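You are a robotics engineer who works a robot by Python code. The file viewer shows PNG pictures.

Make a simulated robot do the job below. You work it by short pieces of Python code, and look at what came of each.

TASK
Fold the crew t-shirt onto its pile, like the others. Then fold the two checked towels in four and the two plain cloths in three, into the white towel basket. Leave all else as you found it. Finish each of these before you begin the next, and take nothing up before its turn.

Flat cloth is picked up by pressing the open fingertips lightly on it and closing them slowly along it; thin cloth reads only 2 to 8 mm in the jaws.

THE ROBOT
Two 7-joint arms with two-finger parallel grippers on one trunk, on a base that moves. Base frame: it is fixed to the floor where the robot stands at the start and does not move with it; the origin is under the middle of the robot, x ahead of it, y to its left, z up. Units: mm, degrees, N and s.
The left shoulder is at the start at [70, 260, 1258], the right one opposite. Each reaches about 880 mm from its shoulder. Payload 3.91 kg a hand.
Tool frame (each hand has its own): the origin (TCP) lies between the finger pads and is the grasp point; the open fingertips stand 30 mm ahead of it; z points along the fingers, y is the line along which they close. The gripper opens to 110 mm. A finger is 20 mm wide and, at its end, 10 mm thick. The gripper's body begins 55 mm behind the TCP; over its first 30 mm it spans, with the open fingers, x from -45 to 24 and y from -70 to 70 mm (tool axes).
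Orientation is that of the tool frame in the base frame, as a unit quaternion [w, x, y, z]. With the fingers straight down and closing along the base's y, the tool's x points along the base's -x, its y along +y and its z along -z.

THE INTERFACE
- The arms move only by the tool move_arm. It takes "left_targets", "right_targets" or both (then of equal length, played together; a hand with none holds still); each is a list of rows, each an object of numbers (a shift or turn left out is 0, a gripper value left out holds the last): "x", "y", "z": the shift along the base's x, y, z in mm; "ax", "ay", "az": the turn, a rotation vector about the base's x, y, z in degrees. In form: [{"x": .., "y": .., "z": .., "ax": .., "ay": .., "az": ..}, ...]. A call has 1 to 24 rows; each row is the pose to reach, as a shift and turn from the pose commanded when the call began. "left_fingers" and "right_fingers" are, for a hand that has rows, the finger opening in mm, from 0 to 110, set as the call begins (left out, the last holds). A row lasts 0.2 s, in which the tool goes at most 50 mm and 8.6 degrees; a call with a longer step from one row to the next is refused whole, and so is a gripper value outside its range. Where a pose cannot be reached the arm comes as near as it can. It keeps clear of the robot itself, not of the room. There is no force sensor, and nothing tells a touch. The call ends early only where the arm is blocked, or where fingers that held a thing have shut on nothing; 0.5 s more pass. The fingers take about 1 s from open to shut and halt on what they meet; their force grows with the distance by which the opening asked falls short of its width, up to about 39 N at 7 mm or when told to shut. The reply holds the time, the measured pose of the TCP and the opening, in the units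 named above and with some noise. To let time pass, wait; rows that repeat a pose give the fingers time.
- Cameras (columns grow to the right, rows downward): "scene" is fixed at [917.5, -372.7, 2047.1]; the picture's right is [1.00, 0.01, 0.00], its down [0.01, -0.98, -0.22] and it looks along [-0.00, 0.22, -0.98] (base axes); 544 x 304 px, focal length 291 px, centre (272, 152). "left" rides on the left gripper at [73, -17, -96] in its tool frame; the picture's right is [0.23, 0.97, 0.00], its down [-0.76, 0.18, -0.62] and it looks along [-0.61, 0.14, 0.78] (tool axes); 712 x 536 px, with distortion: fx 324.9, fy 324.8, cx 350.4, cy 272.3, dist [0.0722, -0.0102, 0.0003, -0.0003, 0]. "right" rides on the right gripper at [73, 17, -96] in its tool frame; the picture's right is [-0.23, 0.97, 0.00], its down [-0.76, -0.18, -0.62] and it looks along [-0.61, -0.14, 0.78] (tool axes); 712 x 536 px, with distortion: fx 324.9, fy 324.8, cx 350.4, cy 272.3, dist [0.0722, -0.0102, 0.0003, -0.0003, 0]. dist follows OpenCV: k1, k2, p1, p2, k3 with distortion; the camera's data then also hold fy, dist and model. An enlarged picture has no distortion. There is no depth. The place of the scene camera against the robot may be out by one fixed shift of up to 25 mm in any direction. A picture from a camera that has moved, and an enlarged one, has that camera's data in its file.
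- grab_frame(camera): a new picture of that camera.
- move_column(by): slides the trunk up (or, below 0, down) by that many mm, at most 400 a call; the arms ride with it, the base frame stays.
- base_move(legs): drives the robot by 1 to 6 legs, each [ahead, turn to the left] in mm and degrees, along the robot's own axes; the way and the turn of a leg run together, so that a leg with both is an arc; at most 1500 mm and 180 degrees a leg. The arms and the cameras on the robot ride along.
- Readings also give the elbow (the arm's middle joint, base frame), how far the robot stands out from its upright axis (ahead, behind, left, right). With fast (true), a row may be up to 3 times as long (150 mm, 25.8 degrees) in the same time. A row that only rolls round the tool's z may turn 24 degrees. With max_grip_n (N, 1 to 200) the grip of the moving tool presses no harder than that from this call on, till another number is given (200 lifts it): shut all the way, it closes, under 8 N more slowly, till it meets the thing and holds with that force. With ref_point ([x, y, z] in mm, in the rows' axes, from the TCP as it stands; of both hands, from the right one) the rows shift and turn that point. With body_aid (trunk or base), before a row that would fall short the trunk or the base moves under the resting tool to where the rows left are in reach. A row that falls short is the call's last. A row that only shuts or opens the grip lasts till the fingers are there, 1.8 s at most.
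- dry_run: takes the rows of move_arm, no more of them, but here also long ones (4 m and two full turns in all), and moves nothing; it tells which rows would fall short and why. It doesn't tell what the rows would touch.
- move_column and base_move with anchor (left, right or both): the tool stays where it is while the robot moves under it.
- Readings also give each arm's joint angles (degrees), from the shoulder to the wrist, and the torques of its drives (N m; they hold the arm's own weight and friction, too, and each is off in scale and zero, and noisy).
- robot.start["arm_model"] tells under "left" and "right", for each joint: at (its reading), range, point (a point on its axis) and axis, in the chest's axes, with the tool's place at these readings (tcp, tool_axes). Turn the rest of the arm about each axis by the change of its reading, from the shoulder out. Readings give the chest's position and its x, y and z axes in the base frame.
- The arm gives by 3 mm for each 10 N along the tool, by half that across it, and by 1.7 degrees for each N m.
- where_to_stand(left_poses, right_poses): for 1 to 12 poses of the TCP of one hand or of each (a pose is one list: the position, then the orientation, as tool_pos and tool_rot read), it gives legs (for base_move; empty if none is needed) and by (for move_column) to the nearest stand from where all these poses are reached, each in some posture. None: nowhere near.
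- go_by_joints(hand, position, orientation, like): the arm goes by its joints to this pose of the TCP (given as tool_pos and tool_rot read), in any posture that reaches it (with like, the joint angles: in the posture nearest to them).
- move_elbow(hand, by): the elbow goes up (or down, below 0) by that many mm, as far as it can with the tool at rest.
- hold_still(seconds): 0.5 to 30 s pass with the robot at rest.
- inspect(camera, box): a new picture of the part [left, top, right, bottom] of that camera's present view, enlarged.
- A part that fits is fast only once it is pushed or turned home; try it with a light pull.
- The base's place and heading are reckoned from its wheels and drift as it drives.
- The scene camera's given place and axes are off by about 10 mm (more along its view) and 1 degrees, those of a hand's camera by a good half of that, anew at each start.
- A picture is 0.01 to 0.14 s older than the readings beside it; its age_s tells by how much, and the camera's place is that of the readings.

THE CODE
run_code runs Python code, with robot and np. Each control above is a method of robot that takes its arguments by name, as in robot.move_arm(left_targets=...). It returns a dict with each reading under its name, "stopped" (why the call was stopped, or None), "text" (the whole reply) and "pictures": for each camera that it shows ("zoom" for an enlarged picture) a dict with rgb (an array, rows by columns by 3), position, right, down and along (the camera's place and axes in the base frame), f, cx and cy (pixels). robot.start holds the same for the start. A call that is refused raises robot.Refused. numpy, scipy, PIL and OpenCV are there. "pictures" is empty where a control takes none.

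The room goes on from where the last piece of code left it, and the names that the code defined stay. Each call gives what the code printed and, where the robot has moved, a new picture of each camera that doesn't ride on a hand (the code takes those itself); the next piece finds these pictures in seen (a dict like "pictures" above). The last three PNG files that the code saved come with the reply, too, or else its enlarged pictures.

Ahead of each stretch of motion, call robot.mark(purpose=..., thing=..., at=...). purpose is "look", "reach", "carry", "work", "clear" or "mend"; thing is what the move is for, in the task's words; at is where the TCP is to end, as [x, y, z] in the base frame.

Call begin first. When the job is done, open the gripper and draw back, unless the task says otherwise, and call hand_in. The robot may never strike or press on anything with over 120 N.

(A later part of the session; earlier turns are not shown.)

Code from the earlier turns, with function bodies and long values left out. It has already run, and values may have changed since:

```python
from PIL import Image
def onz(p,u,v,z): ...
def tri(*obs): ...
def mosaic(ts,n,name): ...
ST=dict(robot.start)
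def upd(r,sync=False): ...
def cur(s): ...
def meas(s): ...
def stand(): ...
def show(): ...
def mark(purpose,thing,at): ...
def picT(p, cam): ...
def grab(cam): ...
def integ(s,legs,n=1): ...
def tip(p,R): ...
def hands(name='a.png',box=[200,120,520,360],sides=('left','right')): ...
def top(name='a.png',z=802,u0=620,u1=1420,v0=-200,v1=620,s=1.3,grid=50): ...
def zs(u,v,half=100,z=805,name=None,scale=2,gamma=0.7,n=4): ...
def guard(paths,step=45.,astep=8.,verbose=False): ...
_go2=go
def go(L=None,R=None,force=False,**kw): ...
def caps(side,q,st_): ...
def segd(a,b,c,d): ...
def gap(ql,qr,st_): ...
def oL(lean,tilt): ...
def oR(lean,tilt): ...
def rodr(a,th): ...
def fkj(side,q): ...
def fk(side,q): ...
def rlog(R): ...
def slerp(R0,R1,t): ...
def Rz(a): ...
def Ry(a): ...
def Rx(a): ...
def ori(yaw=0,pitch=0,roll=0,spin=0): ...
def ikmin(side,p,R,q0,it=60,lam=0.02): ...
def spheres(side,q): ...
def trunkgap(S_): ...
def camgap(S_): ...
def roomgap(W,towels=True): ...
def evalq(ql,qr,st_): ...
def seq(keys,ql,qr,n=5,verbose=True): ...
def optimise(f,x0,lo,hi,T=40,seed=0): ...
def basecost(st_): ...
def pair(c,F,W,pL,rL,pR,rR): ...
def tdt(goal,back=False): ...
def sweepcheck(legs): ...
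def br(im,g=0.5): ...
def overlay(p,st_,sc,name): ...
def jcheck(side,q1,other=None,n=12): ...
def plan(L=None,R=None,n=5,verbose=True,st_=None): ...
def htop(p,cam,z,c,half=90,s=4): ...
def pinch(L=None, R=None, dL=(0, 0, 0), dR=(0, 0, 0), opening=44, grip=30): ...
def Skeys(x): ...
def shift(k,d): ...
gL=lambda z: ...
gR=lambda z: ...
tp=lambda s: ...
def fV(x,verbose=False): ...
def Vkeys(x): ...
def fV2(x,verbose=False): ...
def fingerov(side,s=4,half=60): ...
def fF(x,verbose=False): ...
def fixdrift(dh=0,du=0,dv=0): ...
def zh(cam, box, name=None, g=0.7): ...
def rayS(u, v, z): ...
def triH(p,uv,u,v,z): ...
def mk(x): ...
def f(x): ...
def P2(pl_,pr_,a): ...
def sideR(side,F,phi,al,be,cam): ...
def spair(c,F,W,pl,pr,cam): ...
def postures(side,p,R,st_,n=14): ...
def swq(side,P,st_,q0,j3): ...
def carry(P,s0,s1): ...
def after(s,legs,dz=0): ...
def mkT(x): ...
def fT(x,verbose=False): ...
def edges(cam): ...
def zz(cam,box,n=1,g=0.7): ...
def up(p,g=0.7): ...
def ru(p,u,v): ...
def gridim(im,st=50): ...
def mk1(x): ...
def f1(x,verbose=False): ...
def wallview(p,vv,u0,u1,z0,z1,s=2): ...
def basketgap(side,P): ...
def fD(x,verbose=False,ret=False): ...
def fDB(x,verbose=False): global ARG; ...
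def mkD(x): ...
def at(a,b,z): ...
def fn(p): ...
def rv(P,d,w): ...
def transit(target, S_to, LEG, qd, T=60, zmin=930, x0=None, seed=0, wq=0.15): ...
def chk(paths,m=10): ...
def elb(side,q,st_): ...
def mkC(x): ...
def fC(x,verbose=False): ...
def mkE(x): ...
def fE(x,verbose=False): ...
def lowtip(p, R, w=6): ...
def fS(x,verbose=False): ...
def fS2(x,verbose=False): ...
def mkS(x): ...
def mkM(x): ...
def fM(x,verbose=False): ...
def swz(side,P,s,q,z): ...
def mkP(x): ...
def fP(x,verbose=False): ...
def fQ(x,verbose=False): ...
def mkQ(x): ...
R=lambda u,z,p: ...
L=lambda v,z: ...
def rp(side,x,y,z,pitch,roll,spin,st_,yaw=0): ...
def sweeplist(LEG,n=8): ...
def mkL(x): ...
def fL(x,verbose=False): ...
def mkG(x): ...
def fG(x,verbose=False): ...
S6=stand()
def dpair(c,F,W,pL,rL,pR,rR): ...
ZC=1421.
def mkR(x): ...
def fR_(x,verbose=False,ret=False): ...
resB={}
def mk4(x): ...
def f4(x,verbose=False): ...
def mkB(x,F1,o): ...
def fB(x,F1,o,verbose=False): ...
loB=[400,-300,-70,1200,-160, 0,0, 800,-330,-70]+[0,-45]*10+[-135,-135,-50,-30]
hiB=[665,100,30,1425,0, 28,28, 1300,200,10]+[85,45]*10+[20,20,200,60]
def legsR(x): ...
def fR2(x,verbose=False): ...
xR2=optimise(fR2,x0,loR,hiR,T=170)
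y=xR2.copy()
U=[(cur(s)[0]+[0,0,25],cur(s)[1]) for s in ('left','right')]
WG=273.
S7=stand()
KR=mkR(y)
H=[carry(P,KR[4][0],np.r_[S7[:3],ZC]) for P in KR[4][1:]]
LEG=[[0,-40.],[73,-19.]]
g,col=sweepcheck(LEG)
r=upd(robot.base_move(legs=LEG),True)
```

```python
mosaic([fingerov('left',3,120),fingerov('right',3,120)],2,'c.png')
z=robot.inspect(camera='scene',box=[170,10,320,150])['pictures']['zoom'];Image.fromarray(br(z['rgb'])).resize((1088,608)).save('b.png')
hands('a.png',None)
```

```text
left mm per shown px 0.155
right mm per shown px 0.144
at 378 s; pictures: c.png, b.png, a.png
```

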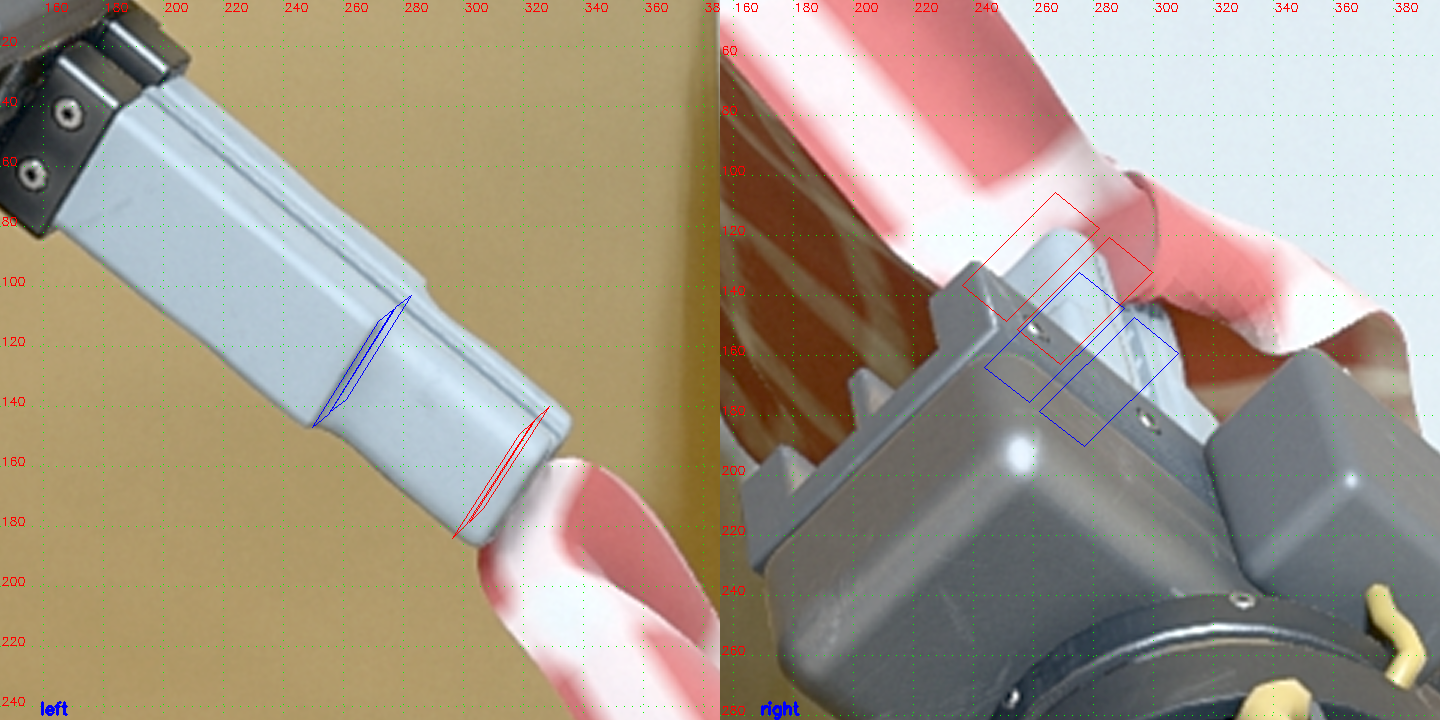

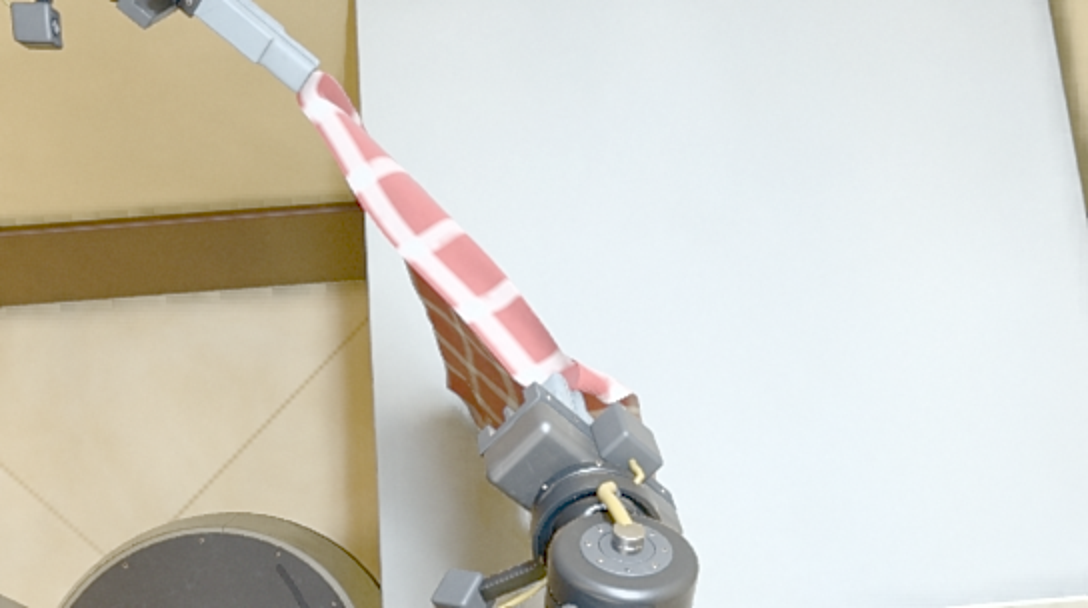

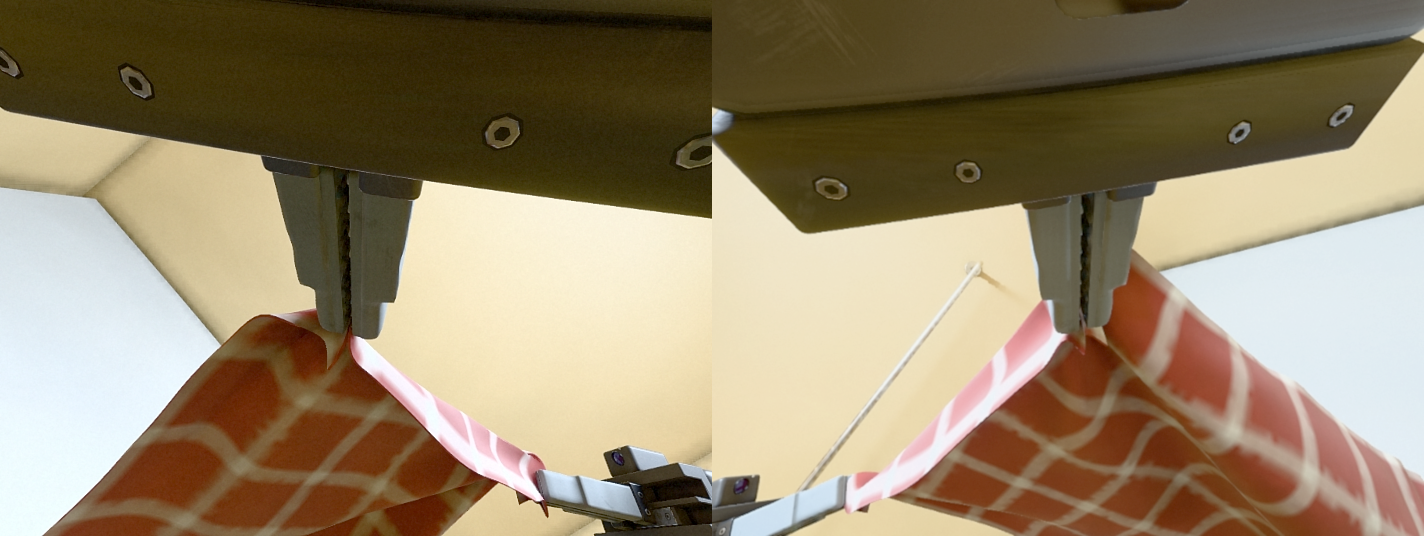

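```python
fixdrift(0,2.5,-2.5)
S2=stand();qL0=np.array(ST['left_joint angles']);qR0=np.array(ST['right_joint angles'])
F1=33.;f_=Rz(F1)@[1,0,0];n_=Rz(F1)@[0,1,0];o=np.array([815,0,0.])
def mkD(x): return [(S2,cur('left'),cur('right')),(S2,*dpair(o+f_*90+[0,0,1148],F1,WG,*x[:4])),(S2,*dpair(o+f_*228+[0,0,1008],F1,WG,*x[4:8])),(S2,*dpair(o+f_*110+[0,0,912],F1,WG,*x[8:12])),(S2,*dpair(o-f_*5+[0,0,808],F1,WG,*x[12:16]))]
def fD(x,verbose=False):
    c,out=seq(mkD(x),qL0,qR0,n=3,verbose=verbose)
    c+=0.1*np.maximum(0,x[[0,2,4,6,8,10]]).sum()+0.03*np.abs(x[[1,3,5,7,9,11]]).sum()+0.3*(abs(x[12]-7)+abs(x[14]-7))+0.4*(abs(x[13])+abs(x[15]))
    for ql,qr in out: c+=sum(3*max(0,-6-q[1]) for q in (ql,qr))
    return c
xD=optimise(fD,[40,-40,28,28,50,-26,29,4,32,-14,18,2,15,-1,7,0],[-15,-55]*8,[60,55]*8,T=30);print(np.round(xD));fD(xD,True)
KD=mkD(xD)
mark('work','red checked towel',(KD[2][1][0]+KD[2][2][0])/2)
go(L=[KD[1][1],KD[2][1]],R=[KD[1][2],KD[2][2]],step=22,astep=6)
top('b.png',z=803,u0=620,u1=1220,v0=-300,v1=350,s=1.4)
hands('a.png',None)
```

```text
evals 2303 cost 18.5
[ 20. -42.  23.  27.  42. -24.  31.   1.  13.  -7.   3.  -0.  11.  -2.
   7.   0.]
[ 288 -117   30 1417] L [ 79  31 -69 134 -53 -28 161] R [ 59  73 -36 118 -66  25 130] {'gap': 259, 'trunk': 120, 'cam': 92, 'room': 67, 'lim': 10, 'j4': 118} err 0 jump 0
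[ 288 -117   30 1417] L [ 74  24 -75  95 -53 -13 145] R [ 65  50 -52  92 -76  -3 115] {'gap': 256, 'trunk': 105, 'cam': 99, 'room': 59, 'lim': 8, 'j4': 91} err 0 jump 14
[ 288 -117   30 1417] L [ 67   9 -90  62 -25 -27 113] R [ 65  29 -67  59 -52 -31  96] {'gap': 192, 'trunk': 76, 'cam': 106, 'room': 92, 'lim': 13, 'j4': 59} err 0 jump 14
[ 288 -117   30 1417] L [ 64  -6 -84  43 -60 -28 130] R [ 63  21 -69  41 -74 -25  99] {'gap': 156, 'trunk': 45, 'cam': 107, 'room': 170, 'lim': 10, 'j4': 40} err 0 jump 13
[ 288 -117   30 1417] L [ 52  -6 -90  50 -57 -38 137] R [ 44  33 -69  70 -59 -34 106] {'gap': 146, 'trunk': 38, 'cam': 108, 'room': 122, 'lim': 12, 'j4': 47} err 0 jump 14
l pos [ 908.8  239.4 1028. ] err [-1.   0.5 -0.3] z-axis [ 74  -2 -67] w 1.6 q [ 67   9 -91  62 -24 -27 114] elbow [ 504  349 1269]
r pos [1066.5    1.8 1033.6] err [-1.1  0.9  0. ] z-axis [ 43  29 -85] w 2.1 q [ 66  30 -72  61 -51 -29 100] elbow [ 836 -283 1289]
stand [ 288.5 -117.4   30.1 1416.8] t 382.4
at 383 s; pictures: scene, b.png, a.png
```

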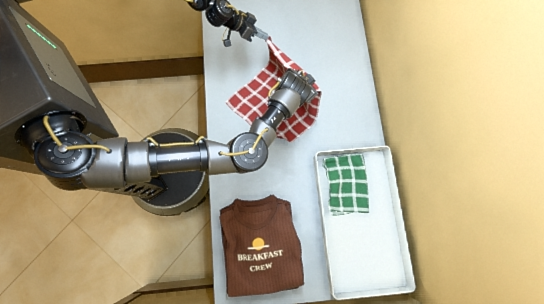

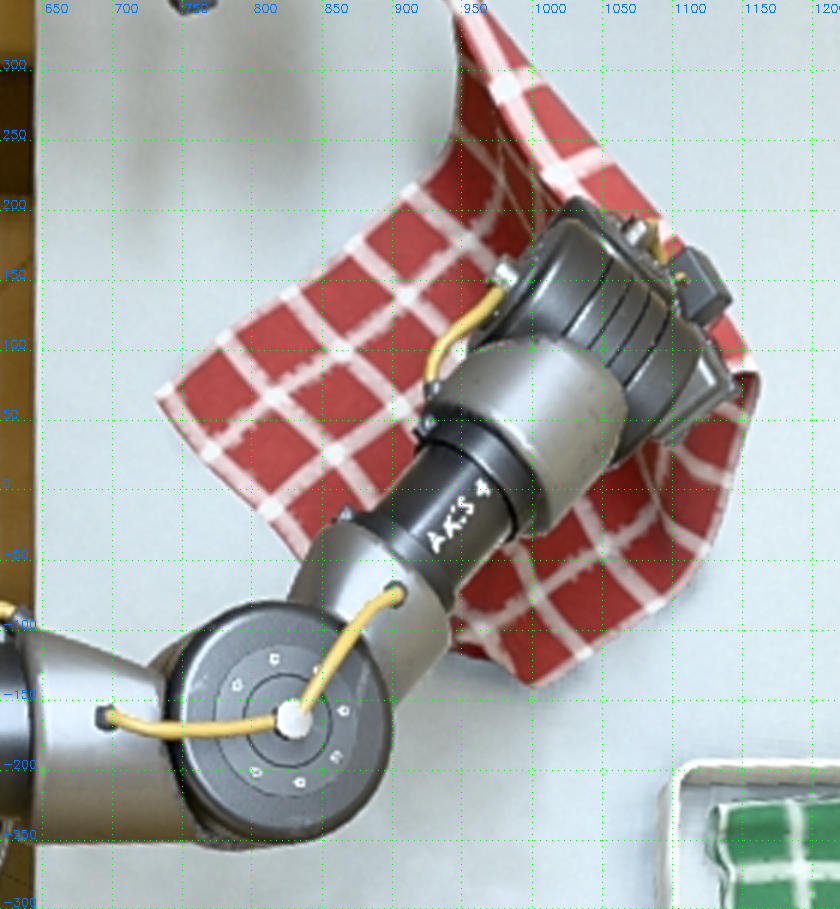

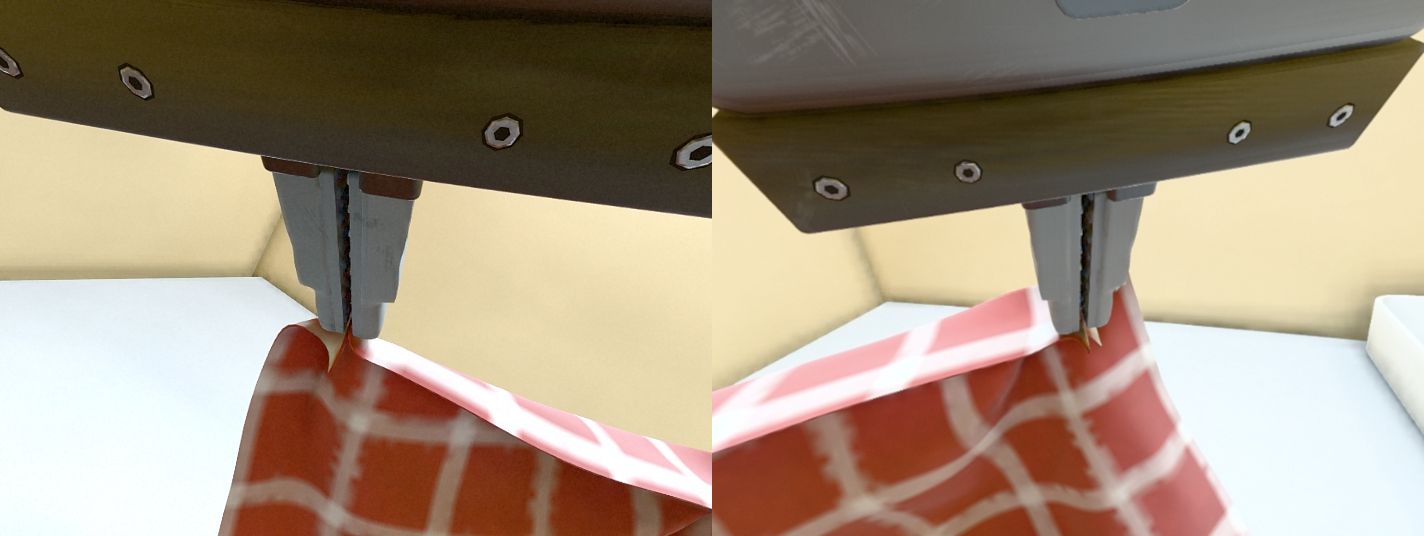

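```python
import inspect as _insp
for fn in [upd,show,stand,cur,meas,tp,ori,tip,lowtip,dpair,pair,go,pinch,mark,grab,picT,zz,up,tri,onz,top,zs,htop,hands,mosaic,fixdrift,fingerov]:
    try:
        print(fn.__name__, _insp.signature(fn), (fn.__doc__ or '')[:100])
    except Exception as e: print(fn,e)
print(KD)
print(cur('left'),cur('right'))
```

```text
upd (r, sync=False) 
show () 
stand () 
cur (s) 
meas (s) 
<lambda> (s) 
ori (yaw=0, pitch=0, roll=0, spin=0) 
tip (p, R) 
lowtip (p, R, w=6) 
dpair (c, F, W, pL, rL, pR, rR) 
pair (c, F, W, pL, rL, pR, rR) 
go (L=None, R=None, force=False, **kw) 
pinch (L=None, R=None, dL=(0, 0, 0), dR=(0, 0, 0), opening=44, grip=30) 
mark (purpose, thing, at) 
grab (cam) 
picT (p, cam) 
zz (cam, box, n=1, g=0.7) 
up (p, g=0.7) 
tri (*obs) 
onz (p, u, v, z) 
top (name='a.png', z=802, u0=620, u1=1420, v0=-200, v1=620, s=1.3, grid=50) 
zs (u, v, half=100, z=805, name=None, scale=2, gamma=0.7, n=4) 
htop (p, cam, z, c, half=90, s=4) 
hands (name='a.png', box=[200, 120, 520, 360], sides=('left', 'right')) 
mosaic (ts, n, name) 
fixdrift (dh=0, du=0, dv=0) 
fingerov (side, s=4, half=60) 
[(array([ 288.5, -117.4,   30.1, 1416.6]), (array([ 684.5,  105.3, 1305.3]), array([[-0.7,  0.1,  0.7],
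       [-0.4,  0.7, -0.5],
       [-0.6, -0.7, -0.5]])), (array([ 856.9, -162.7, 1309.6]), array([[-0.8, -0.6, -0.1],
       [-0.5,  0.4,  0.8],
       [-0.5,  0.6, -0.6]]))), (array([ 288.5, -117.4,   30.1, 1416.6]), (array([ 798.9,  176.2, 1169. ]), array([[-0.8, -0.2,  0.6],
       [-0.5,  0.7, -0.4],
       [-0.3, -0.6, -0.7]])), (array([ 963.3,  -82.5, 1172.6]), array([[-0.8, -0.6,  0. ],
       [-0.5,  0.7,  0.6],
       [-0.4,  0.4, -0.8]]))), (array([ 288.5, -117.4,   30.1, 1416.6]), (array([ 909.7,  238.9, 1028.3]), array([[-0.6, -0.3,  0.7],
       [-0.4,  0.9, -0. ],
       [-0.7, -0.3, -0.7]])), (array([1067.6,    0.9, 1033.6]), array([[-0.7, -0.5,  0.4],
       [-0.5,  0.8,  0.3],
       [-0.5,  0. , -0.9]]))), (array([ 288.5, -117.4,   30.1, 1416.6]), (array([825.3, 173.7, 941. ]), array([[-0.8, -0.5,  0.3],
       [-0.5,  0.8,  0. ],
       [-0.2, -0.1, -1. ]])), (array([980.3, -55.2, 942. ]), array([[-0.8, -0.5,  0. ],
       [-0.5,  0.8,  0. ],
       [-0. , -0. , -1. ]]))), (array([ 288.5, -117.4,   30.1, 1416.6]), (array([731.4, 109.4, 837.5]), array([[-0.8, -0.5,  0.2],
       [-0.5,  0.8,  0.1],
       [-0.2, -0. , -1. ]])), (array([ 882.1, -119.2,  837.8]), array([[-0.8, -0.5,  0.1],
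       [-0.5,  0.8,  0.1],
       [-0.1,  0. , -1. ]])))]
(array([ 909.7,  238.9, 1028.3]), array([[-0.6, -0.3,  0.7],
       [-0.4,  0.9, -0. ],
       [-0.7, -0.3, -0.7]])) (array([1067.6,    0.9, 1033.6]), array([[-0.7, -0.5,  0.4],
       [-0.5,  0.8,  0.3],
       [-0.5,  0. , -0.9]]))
at 383 s; pictures: none, as the robot has not moved
```

```python
top('a.png',z=802,u0=620,u1=1420,v0=-400,v1=400,s=1.2)
hands('b.png',box=[0,0,712,536])
```

```text
at 383 s; pictures: a.png, b.png
```

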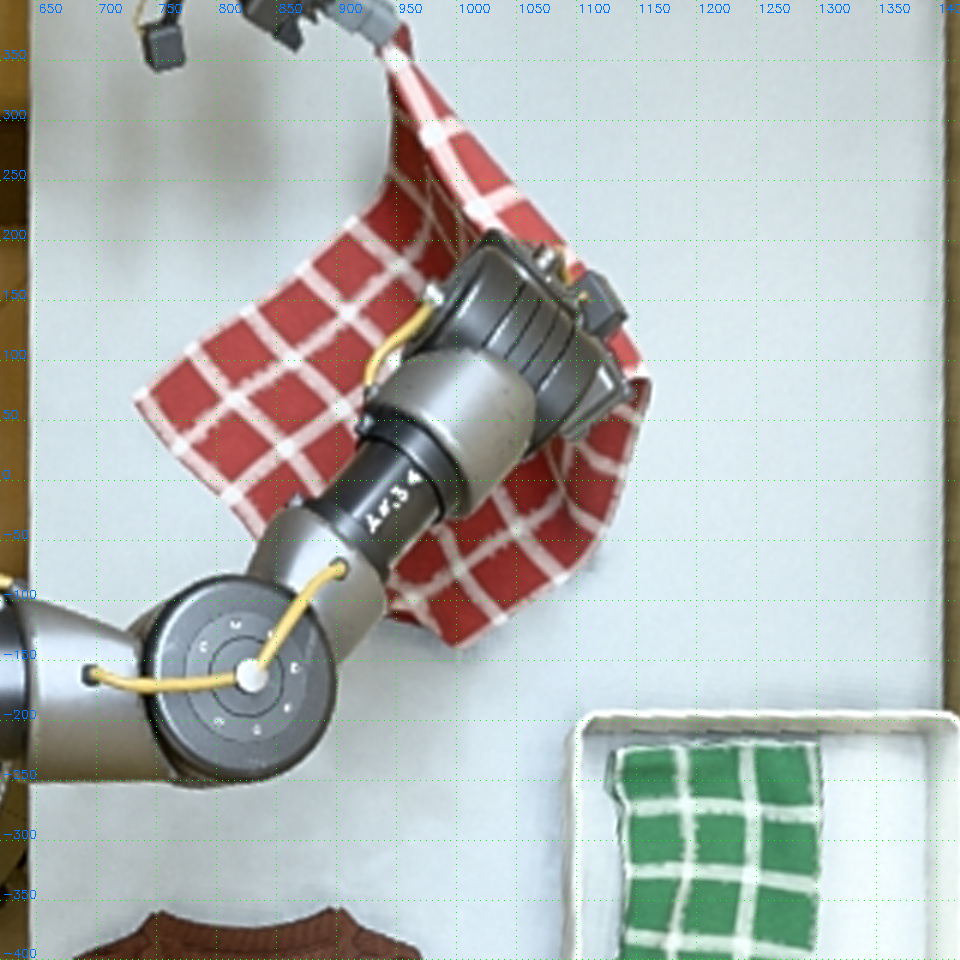

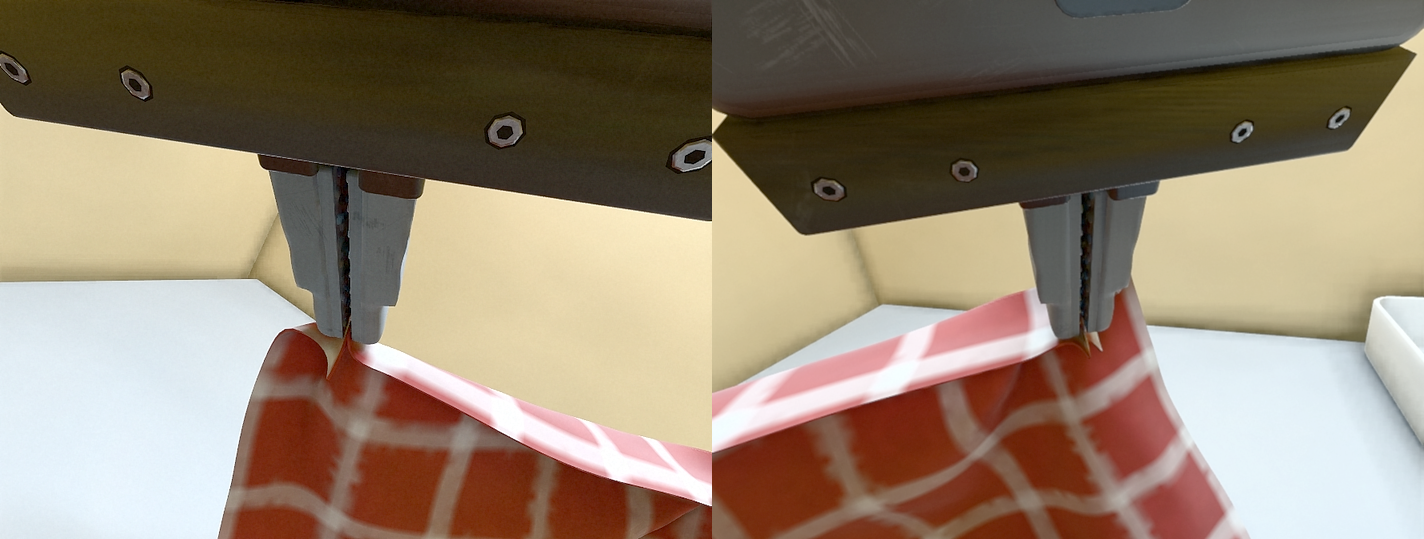

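```python
a=zs(960,-110,half=110,scale=2.2,n=6)
b=zs(820,-20,half=110,scale=2.2,n=6)
mosaic([a,b],2,'a.png')
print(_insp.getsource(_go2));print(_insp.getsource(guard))
```

```text
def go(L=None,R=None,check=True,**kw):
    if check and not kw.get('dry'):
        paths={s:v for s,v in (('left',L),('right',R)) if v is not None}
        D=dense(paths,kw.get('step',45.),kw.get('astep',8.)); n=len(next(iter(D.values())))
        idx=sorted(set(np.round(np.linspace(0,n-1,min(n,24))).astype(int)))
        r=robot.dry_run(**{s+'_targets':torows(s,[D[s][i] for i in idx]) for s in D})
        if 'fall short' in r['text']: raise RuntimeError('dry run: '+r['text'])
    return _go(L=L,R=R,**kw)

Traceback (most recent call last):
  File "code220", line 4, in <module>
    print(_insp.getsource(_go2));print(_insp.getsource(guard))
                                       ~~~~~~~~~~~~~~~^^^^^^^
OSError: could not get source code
at 383 s; pictures: a.png
```

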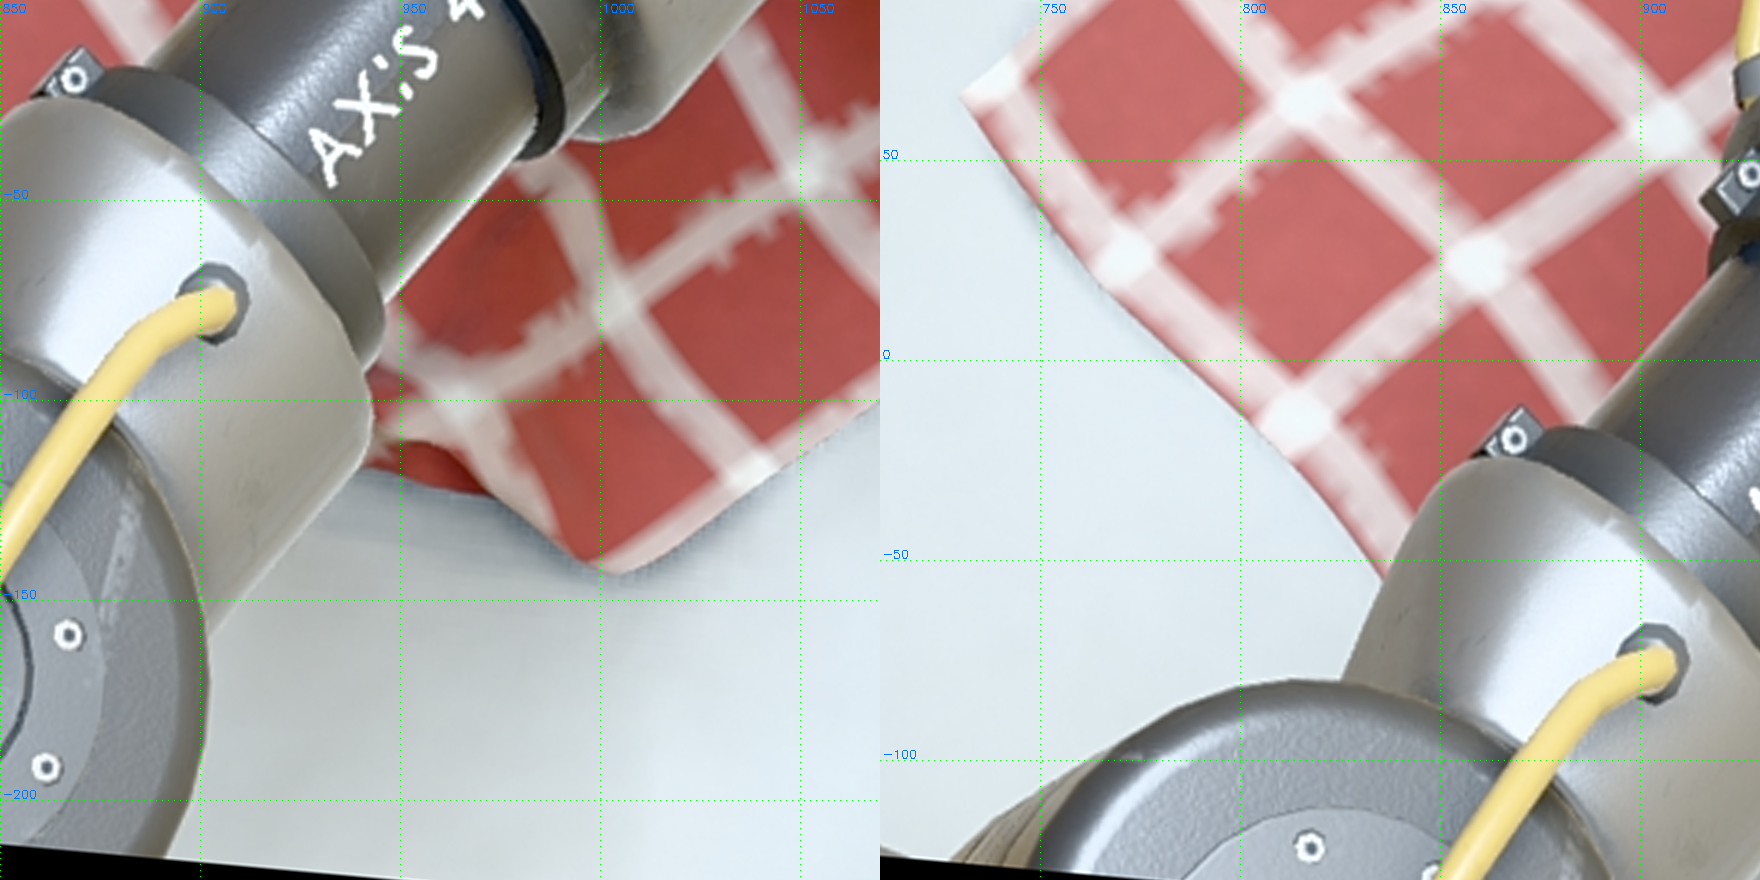

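```python
a=zs(1060,-30,half=150,scale=2.4,n=6)
Image.fromarray(a).save('a.png')
a=zs(880,180,half=180,scale=2.4,n=6)
Image.fromarray(a).save('b.png')
```

```text
at 383 s; pictures: a.png, b.png
```

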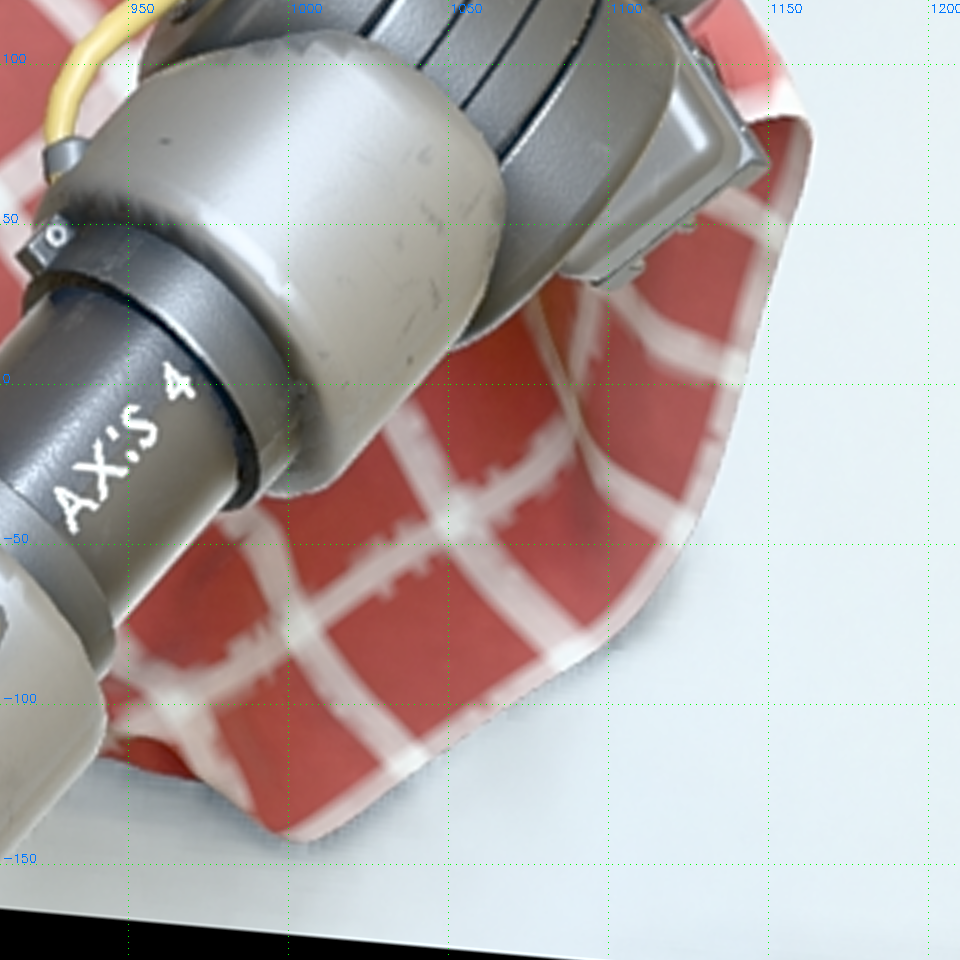

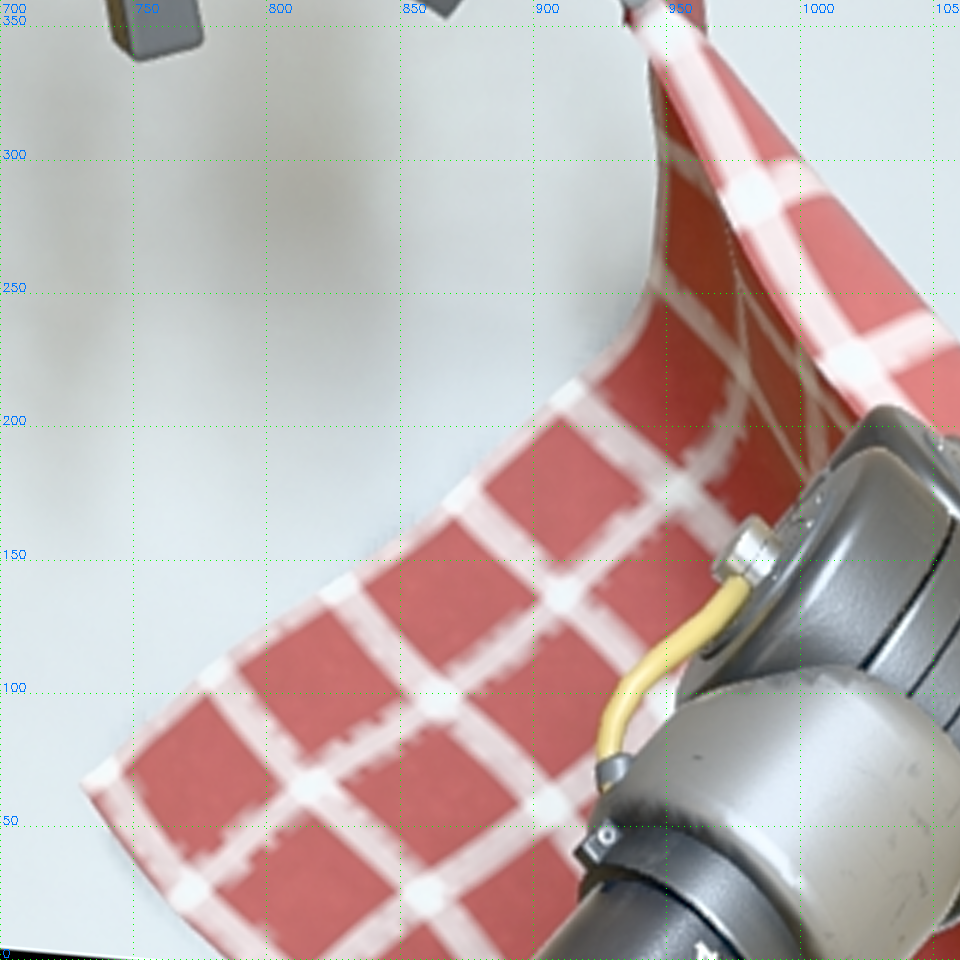

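```python
resB2={}
for key,(F1_,o_) in {'a':(33,(975,105)),'b':(22,(960,60))}.items():
    x0=resB[35].copy();x0[0]+=90;x0[1]+=80;x0[2]-=10;x0[33]+=0
    lo_=np.array(loB,float);hi_=np.array(hiB,float);hi_[1]=350;lo_[33]=-50
    x=optimise(lambda x:fB(x,F1_,o_),np.clip(x0,lo_,hi_),lo_,hi_,T=70)
    print(key,np.round(x).astype(int).tolist());fB(x,F1_,o_,True);resB2[key]=x
```

```text
evals 2246 cost 71.5
a [543, 53, -7, 1388, -110, 28, 25, 1239, -187, -31, 51, -17, 62, 16, 55, -37, 70, -19, 37, -29, 57, -1, 27, -10, 47, 0, 52, -32, 22, 34, -31, -31, 73, -19]
[ 543   53   -7 1388] L [ 48  12 -47  48 -52 -29  38] R [ 32  -7 -57  68  -8 -98 110] {'gap': 54, 'trunk': 31, 'cam': 77, 'room': 156, 'lim': 16, 'j4': 48} err 0 jump 0
[ 543   53   -7 1388] L [ 49   7 -50  30 -43 -20  27] R [ 33  -9 -61  55  -7 -86 113] {'gap': 54, 'trunk': 25, 'cam': 81, 'room': 100, 'lim': 14, 'j4': 29} err 0 jump 7
[ 543   53   -7 1388] L [ 40  31 -24  78 -76   1  53] R [ 21  -2 -42 114 -16 -93  91] {'gap': 87, 'trunk': 39, 'cam': 70, 'room': 82, 'lim': 8, 'j4': 55} err 0 jump 27
[ 543   53   -7 1388] L [ 69  -1 -37  61 -59 -39  75] R [ 39  18 -22 113 -26 -86  64] {'gap': 93, 'trunk': 57, 'cam': 52, 'room': 119, 'lim': 12, 'j4': 60} err 0 jump 15
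[ 613   32  -26 1388] L [ 69  -1 -37  61 -59 -39  75] R [ 39  18 -22 113 -26 -86  64] {'gap': 91, 'trunk': 62, 'cam': 56, 'room': 120, 'lim': 22, 'j4': 60} err 0 jump 3
[ 613   32  -26 1388] L [ 63   7 -32  85 -51 -65  97] R [ 68  13 -50  76 -19 -57  59] {'gap': 62, 'trunk': 68, 'cam': 66, 'room': 77, 'lim': 25, 'j4': 71} err 0 jump 14
[ 613   32  -26 1279] L [ 63   7 -32  85 -51 -65  97] R [ 68  13 -50  76 -19 -57  59] {'gap': 67, 'trunk': 77, 'cam': 79, 'room': 77, 'lim': 30, 'j4': 75} err 0 jump 0
[ 613   32  -26 1279] L [ 36  -6 -33 100 -64 -89 118] R [ 37  34 -34 105 -45 -45  71] {'gap': 73, 'trunk': 40, 'cam': 81, 'room': 63, 'lim': 17, 'j4': 89} err 0 jump 14
[ 613   32  -26 1279] L [ 59  -6 -54  38 -38 -58 107] R [ 53   9 -46  41 -28 -24  43] {'gap': 51, 'trunk': 45, 'cam': 90, 'room': 42, 'lim': 17, 'j4': 38} err 0 jump 29
basket gaps [166.  94.  12.] [-170. -157. -200. -349. -437. -446. -446. -502. -402.]
evals 2198 cost 83.4
b [549, 65, -16, 1374, -137, 28, 27, 1145, -162, -32, 61, -22, 62, 38, 66, -23, 74, 1, 56, -24, 37, 5, 31, -25, 34, 0, 43, -32, 45, 45, -53, 14, 78, -4]
[ 549   65  -16 1374] L [ 50  17 -58  59 -54 -26  50] R [  30   -5  -59   76   -9 -105  116] {'gap': 55, 'trunk': 34, 'cam': 74, 'room': 157, 'lim': 10, 'j4': 59} err 0 jump 0
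[ 549   65  -16 1374] L [ 48  13 -61  47 -45 -20  41] R [ 30  -6 -63  64  -8 -94 118] {'gap': 54, 'trunk': 30, 'cam': 77, 'room': 99, 'lim': 13, 'j4': 46} err 0 jump 4
[ 549   65  -16 1374] L [ 44  38 -36  89 -72   1  71] R [  68   12 -108  121  -18  -91  151] {'gap': 92, 'trunk': 57, 'cam': 83, 'room': 86, 'lim': 11, 'j4': 66} err 0 jump 26
[ 549   65  -16 1374] L [ 57  19 -38 104 -63 -42  97] R [ 85  46 -91 127 -29 -54 131] {'gap': 137, 'trunk': 97, 'cam': 100, 'room': 108, 'lim': 14, 'j4': 99} err 0 jump 16
[ 623   42  -20 1374] L [ 57  19 -38 104 -63 -42  97] R [ 85  46 -91 127 -29 -54 131] {'gap': 138, 'trunk': 97, 'cam': 104, 'room': 104, 'lim': 16, 'j4': 104} err 0 jump 0
[ 623   42  -20 1374] L [ 77  -2 -55  75 -38 -75 101] R [ 93  39 -89  85 -21 -23 100] {'gap': 74, 'trunk': 58, 'cam': 89, 'room': 79, 'lim': 20, 'j4': 75} err 0 jump 16
[ 623   42  -20 1237] L [ 77  -2 -55  75 -38 -75 101] R [ 93  39 -89  85 -21 -23 100] {'gap': 74, 'trunk': 58, 'cam': 89, 'room': 79, 'lim': 20, 'j4': 75} err 0 jump 0
[ 623   42  -20 1237] L [ 55  -5 -72  97 -36 -94 119] R [ 90  53 -95 107 -49 -17 117] {'gap': 77, 'trunk': 44, 'cam': 83, 'room': 67, 'lim': 18, 'j4': 86} err 0 jump 11
[ 623   42  -20 1237] L [ 58  -5 -60  51 -36 -48 108] R [  78   22 -101   54  -38   -7  101] {'gap': 75, 'trunk': 46, 'cam': 94, 'room': 83, 'lim': 18, 'j4': 50} err 0 jump 22
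basket gaps [129.  96.   0.] [-202. -194. -345. -522. -558. -534. -534. -578. -453.]
at 383 s; pictures: none, as the robot has not moved
```

```python
o3=np.array([815.,0,0]);S=stand();print(S,f_,n_,WG)
def C3(f,z,n=0): return o3+f_*f+n_*n+[0,0,z]
q0=np.array(ST['left_joint angles']),np.array(ST['right_joint angles'])
def mkW(x):
    return [(S,cur('left'),cur('right')),(S,*dpair(C3(85,1148),33,WG,*x[0:4])),(S,*dpair(C3(x[12],1262),33,WG,*x[4:8])),(S,*dpair(C3(60,1212),33,WG,*x[8:12])),(S,*dpair(C3(245,1008),33,WG,*x[13:17]))]
def fW(x,v=False):
    c,out=seq(mkW(x),*q0,n=4,verbose=v)
    return c+0.12*np.abs(x[[1,3,5,7,9,11,14,16]]).sum()+0.05*np.abs(x[[0,2,4,6,8,10,13,15]]).sum()+0.15*(x[12]+130)+sum(3*max(0,-6-q[1]) for a in out for q in a)
x0=[30,-35,20,35, 40,-45,20,45, 35,-40,20,40, -60, 45,-20,35,0]
lo=[0,-60]*6+[-130]+[0,-45]*2;hi=[85,60]*6+[-30]+[70,45]*2
xW=optimise(fW,x0,lo,hi,T=50);print(np.round(xW).astype(int).tolist());fW(xW,True)
```

```text
[ 288.5 -117.4   30.1 1416.8] [0.8 0.5 0. ] [-0.5  0.8  0. ] 273.0
evals 2906 cost 45.8
[21, -24, 29, 14, 24, -60, 27, 32, 1, -41, 22, 34, -72, 42, -9, 34, 1]
[ 288 -117   30 1417] L [ 67   9 -91  62 -24 -26 114] R [ 67  29 -73  60 -51 -29  99] {'gap': 192, 'trunk': 76, 'cam': 108, 'room': 151, 'lim': 32, 'j4': 59} err 0 jump 0
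[ 288 -117   30 1417] L [ 79  13 -74  92 -75 -24 159] R [ 69  51 -59 104 -75 -18 126] {'gap': 198, 'trunk': 83, 'cam': 109, 'room': 123, 'lim': 9, 'j4': 72} err 0 jump 13
[ 288 -117   30 1417] L [ 65  31 -57 134 -57 -22 162] R [ 69  75 -46 132 -70  11 141] {'gap': 243, 'trunk': 98, 'cam': 100, 'room': 46, 'lim': 8, 'j4': 105} err 0 jump 13
[ 288 -117   30 1417] L [ 79  19 -65  89 -71   3 159] R [ 72  56 -54  97 -76   9 120] {'gap': 257, 'trunk': 99, 'cam': 101, 'room': 51, 'lim': 8, 'j4': 89} err 0 jump 14
[ 288 -117   30 1417] L [ 72  -2 -96  50 -35 -35 125] R [ 67  28 -73  57 -46 -28  96] {'gap': 162, 'trunk': 56, 'cam': 107, 'room': 117, 'lim': 11, 'j4': 50} err 0 jump 15
at 383 s; pictures: none, as the robot has not moved
```

```python
def fW2(x,v=False): return fW(x,v)+0.25*np.maximum(0,np.abs(x[[5,7,9,11]])-36).sum()
lo[12]=-80;hi[12]=-50
xW=optimise(fW2,np.clip(xW,lo,hi),lo,hi,T=25);print(np.round(xW).astype(int).tolist());fW(xW,True)
KW=mkW(xW)
mark('mend','red checked towel',KW[2][2][0])
go(L=[KW[1][1],KW[2][1]],R=[KW[1][2],KW[2][2]],step=32,astep=7)
top('a.png',z=802,u0=560,u1=1260,v0=-350,v1=400,s=1.3)
hands('b.png',box=[0,0,712,536])
```

```text
evals 1425 cost 52.5
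[20, -24, 29, 14, 24, -60, 27, 30, 1, -42, 22, 34, -74, 42, -11, 34, 0]
[ 288 -117   30 1417] L [ 67   9 -91  62 -24 -26 114] R [ 67  29 -73  60 -51 -29  99] {'gap': 192, 'trunk': 76, 'cam': 108, 'room': 151, 'lim': 32, 'j4': 59} err 0 jump 0
[ 288 -117   30 1417] L [ 79  13 -74  92 -75 -24 159] R [ 69  51 -59 104 -75 -18 126] {'gap': 198, 'trunk': 83, 'cam': 109, 'room': 123, 'lim': 8, 'j4': 72} err 0 jump 14
[ 288 -117   30 1417] L [ 65  31 -57 134 -57 -22 163] R [ 70  75 -46 133 -71  11 142] {'gap': 242, 'trunk': 97, 'cam': 101, 'room': 46, 'lim': 8, 'j4': 105} err 0 jump 13
[ 288 -117   30 1417] L [ 79  20 -65  89 -71   3 159] R [ 72  56 -54  97 -76   9 120] {'gap': 257, 'trunk': 99, 'cam': 102, 'room': 51, 'lim': 8, 'j4': 89} err 0 jump 14
[ 288 -117   30 1417] L [ 71   0 -95  52 -34 -34 123] R [ 66  28 -73  57 -46 -28  96] {'gap': 165, 'trunk': 59, 'cam': 107, 'room': 115, 'lim': 11, 'j4': 51} err 0 jump 15
l pos [ 658.    92.7 1276.2] err [-1.5 -0.1  0.5] z-axis [ 64 -61 -46] w 1.6 q [ 69  31 -62 135 -54 -23 164] elbow [ 408  460 1308]
r pos [ 825.2 -172.6 1284.9] err [-0.7  1.3 -0.1] z-axis [  6  64 -77] w 2.1 q [ 74  76 -52 133 -69  11 142] elbow [ 758 -558 1405]
stand [ 288.5 -117.4   30.1 1416.1] t 387.0
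at 388 s; pictures: scene, a.png, b.png
```

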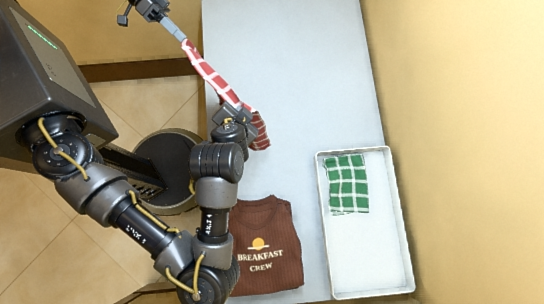

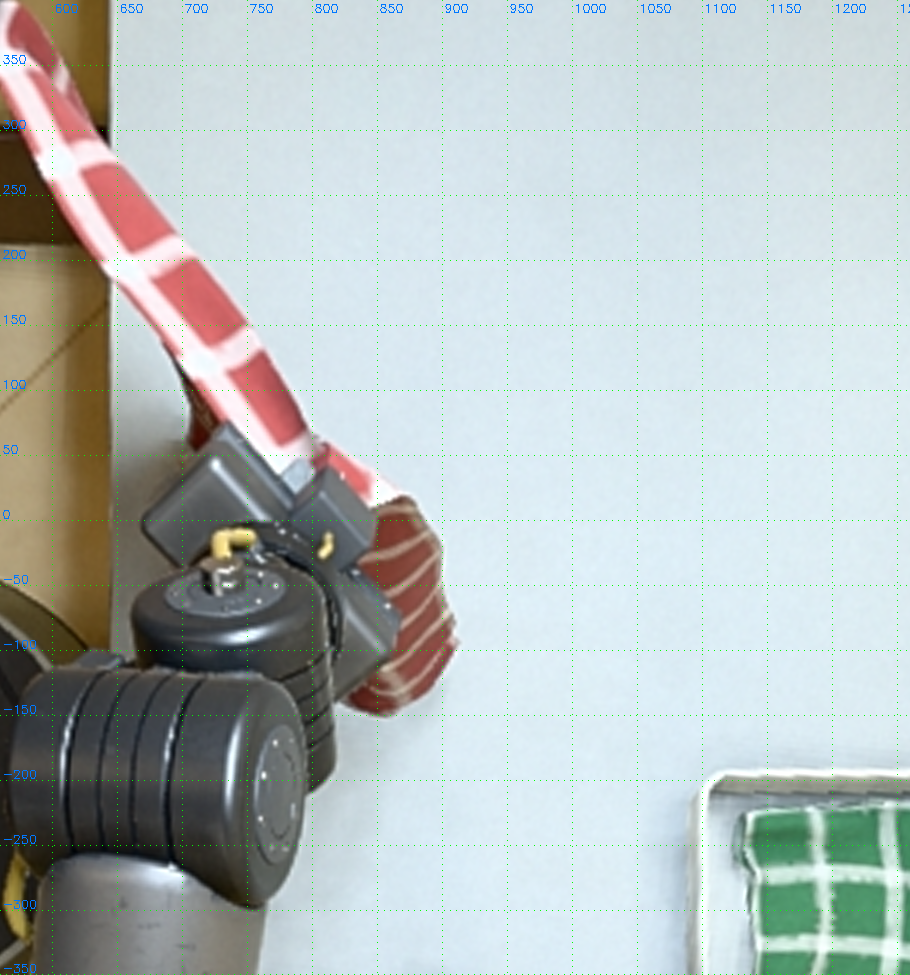

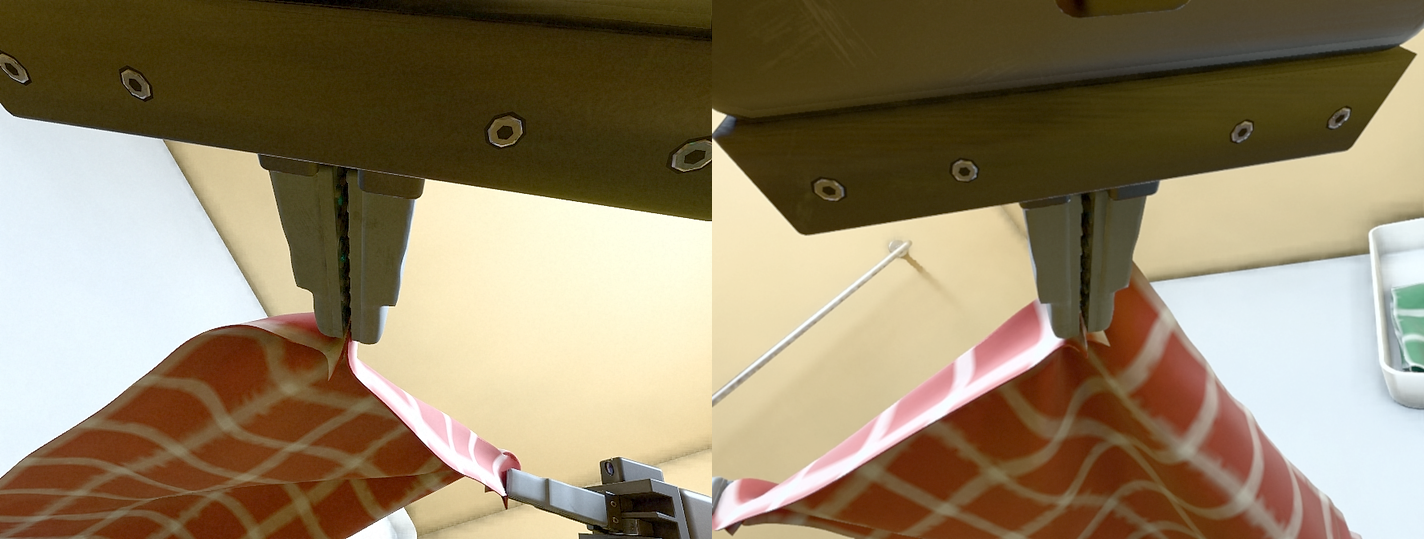

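```python
a=zs(860,-70,half=110,scale=2.2,n=6,gamma=0.6)
b=zs(730,80,half=110,scale=2.2,n=6,gamma=0.6)
mosaic([a,b],2,'a.png')
```

```text
at 392 s; pictures: a.png
```

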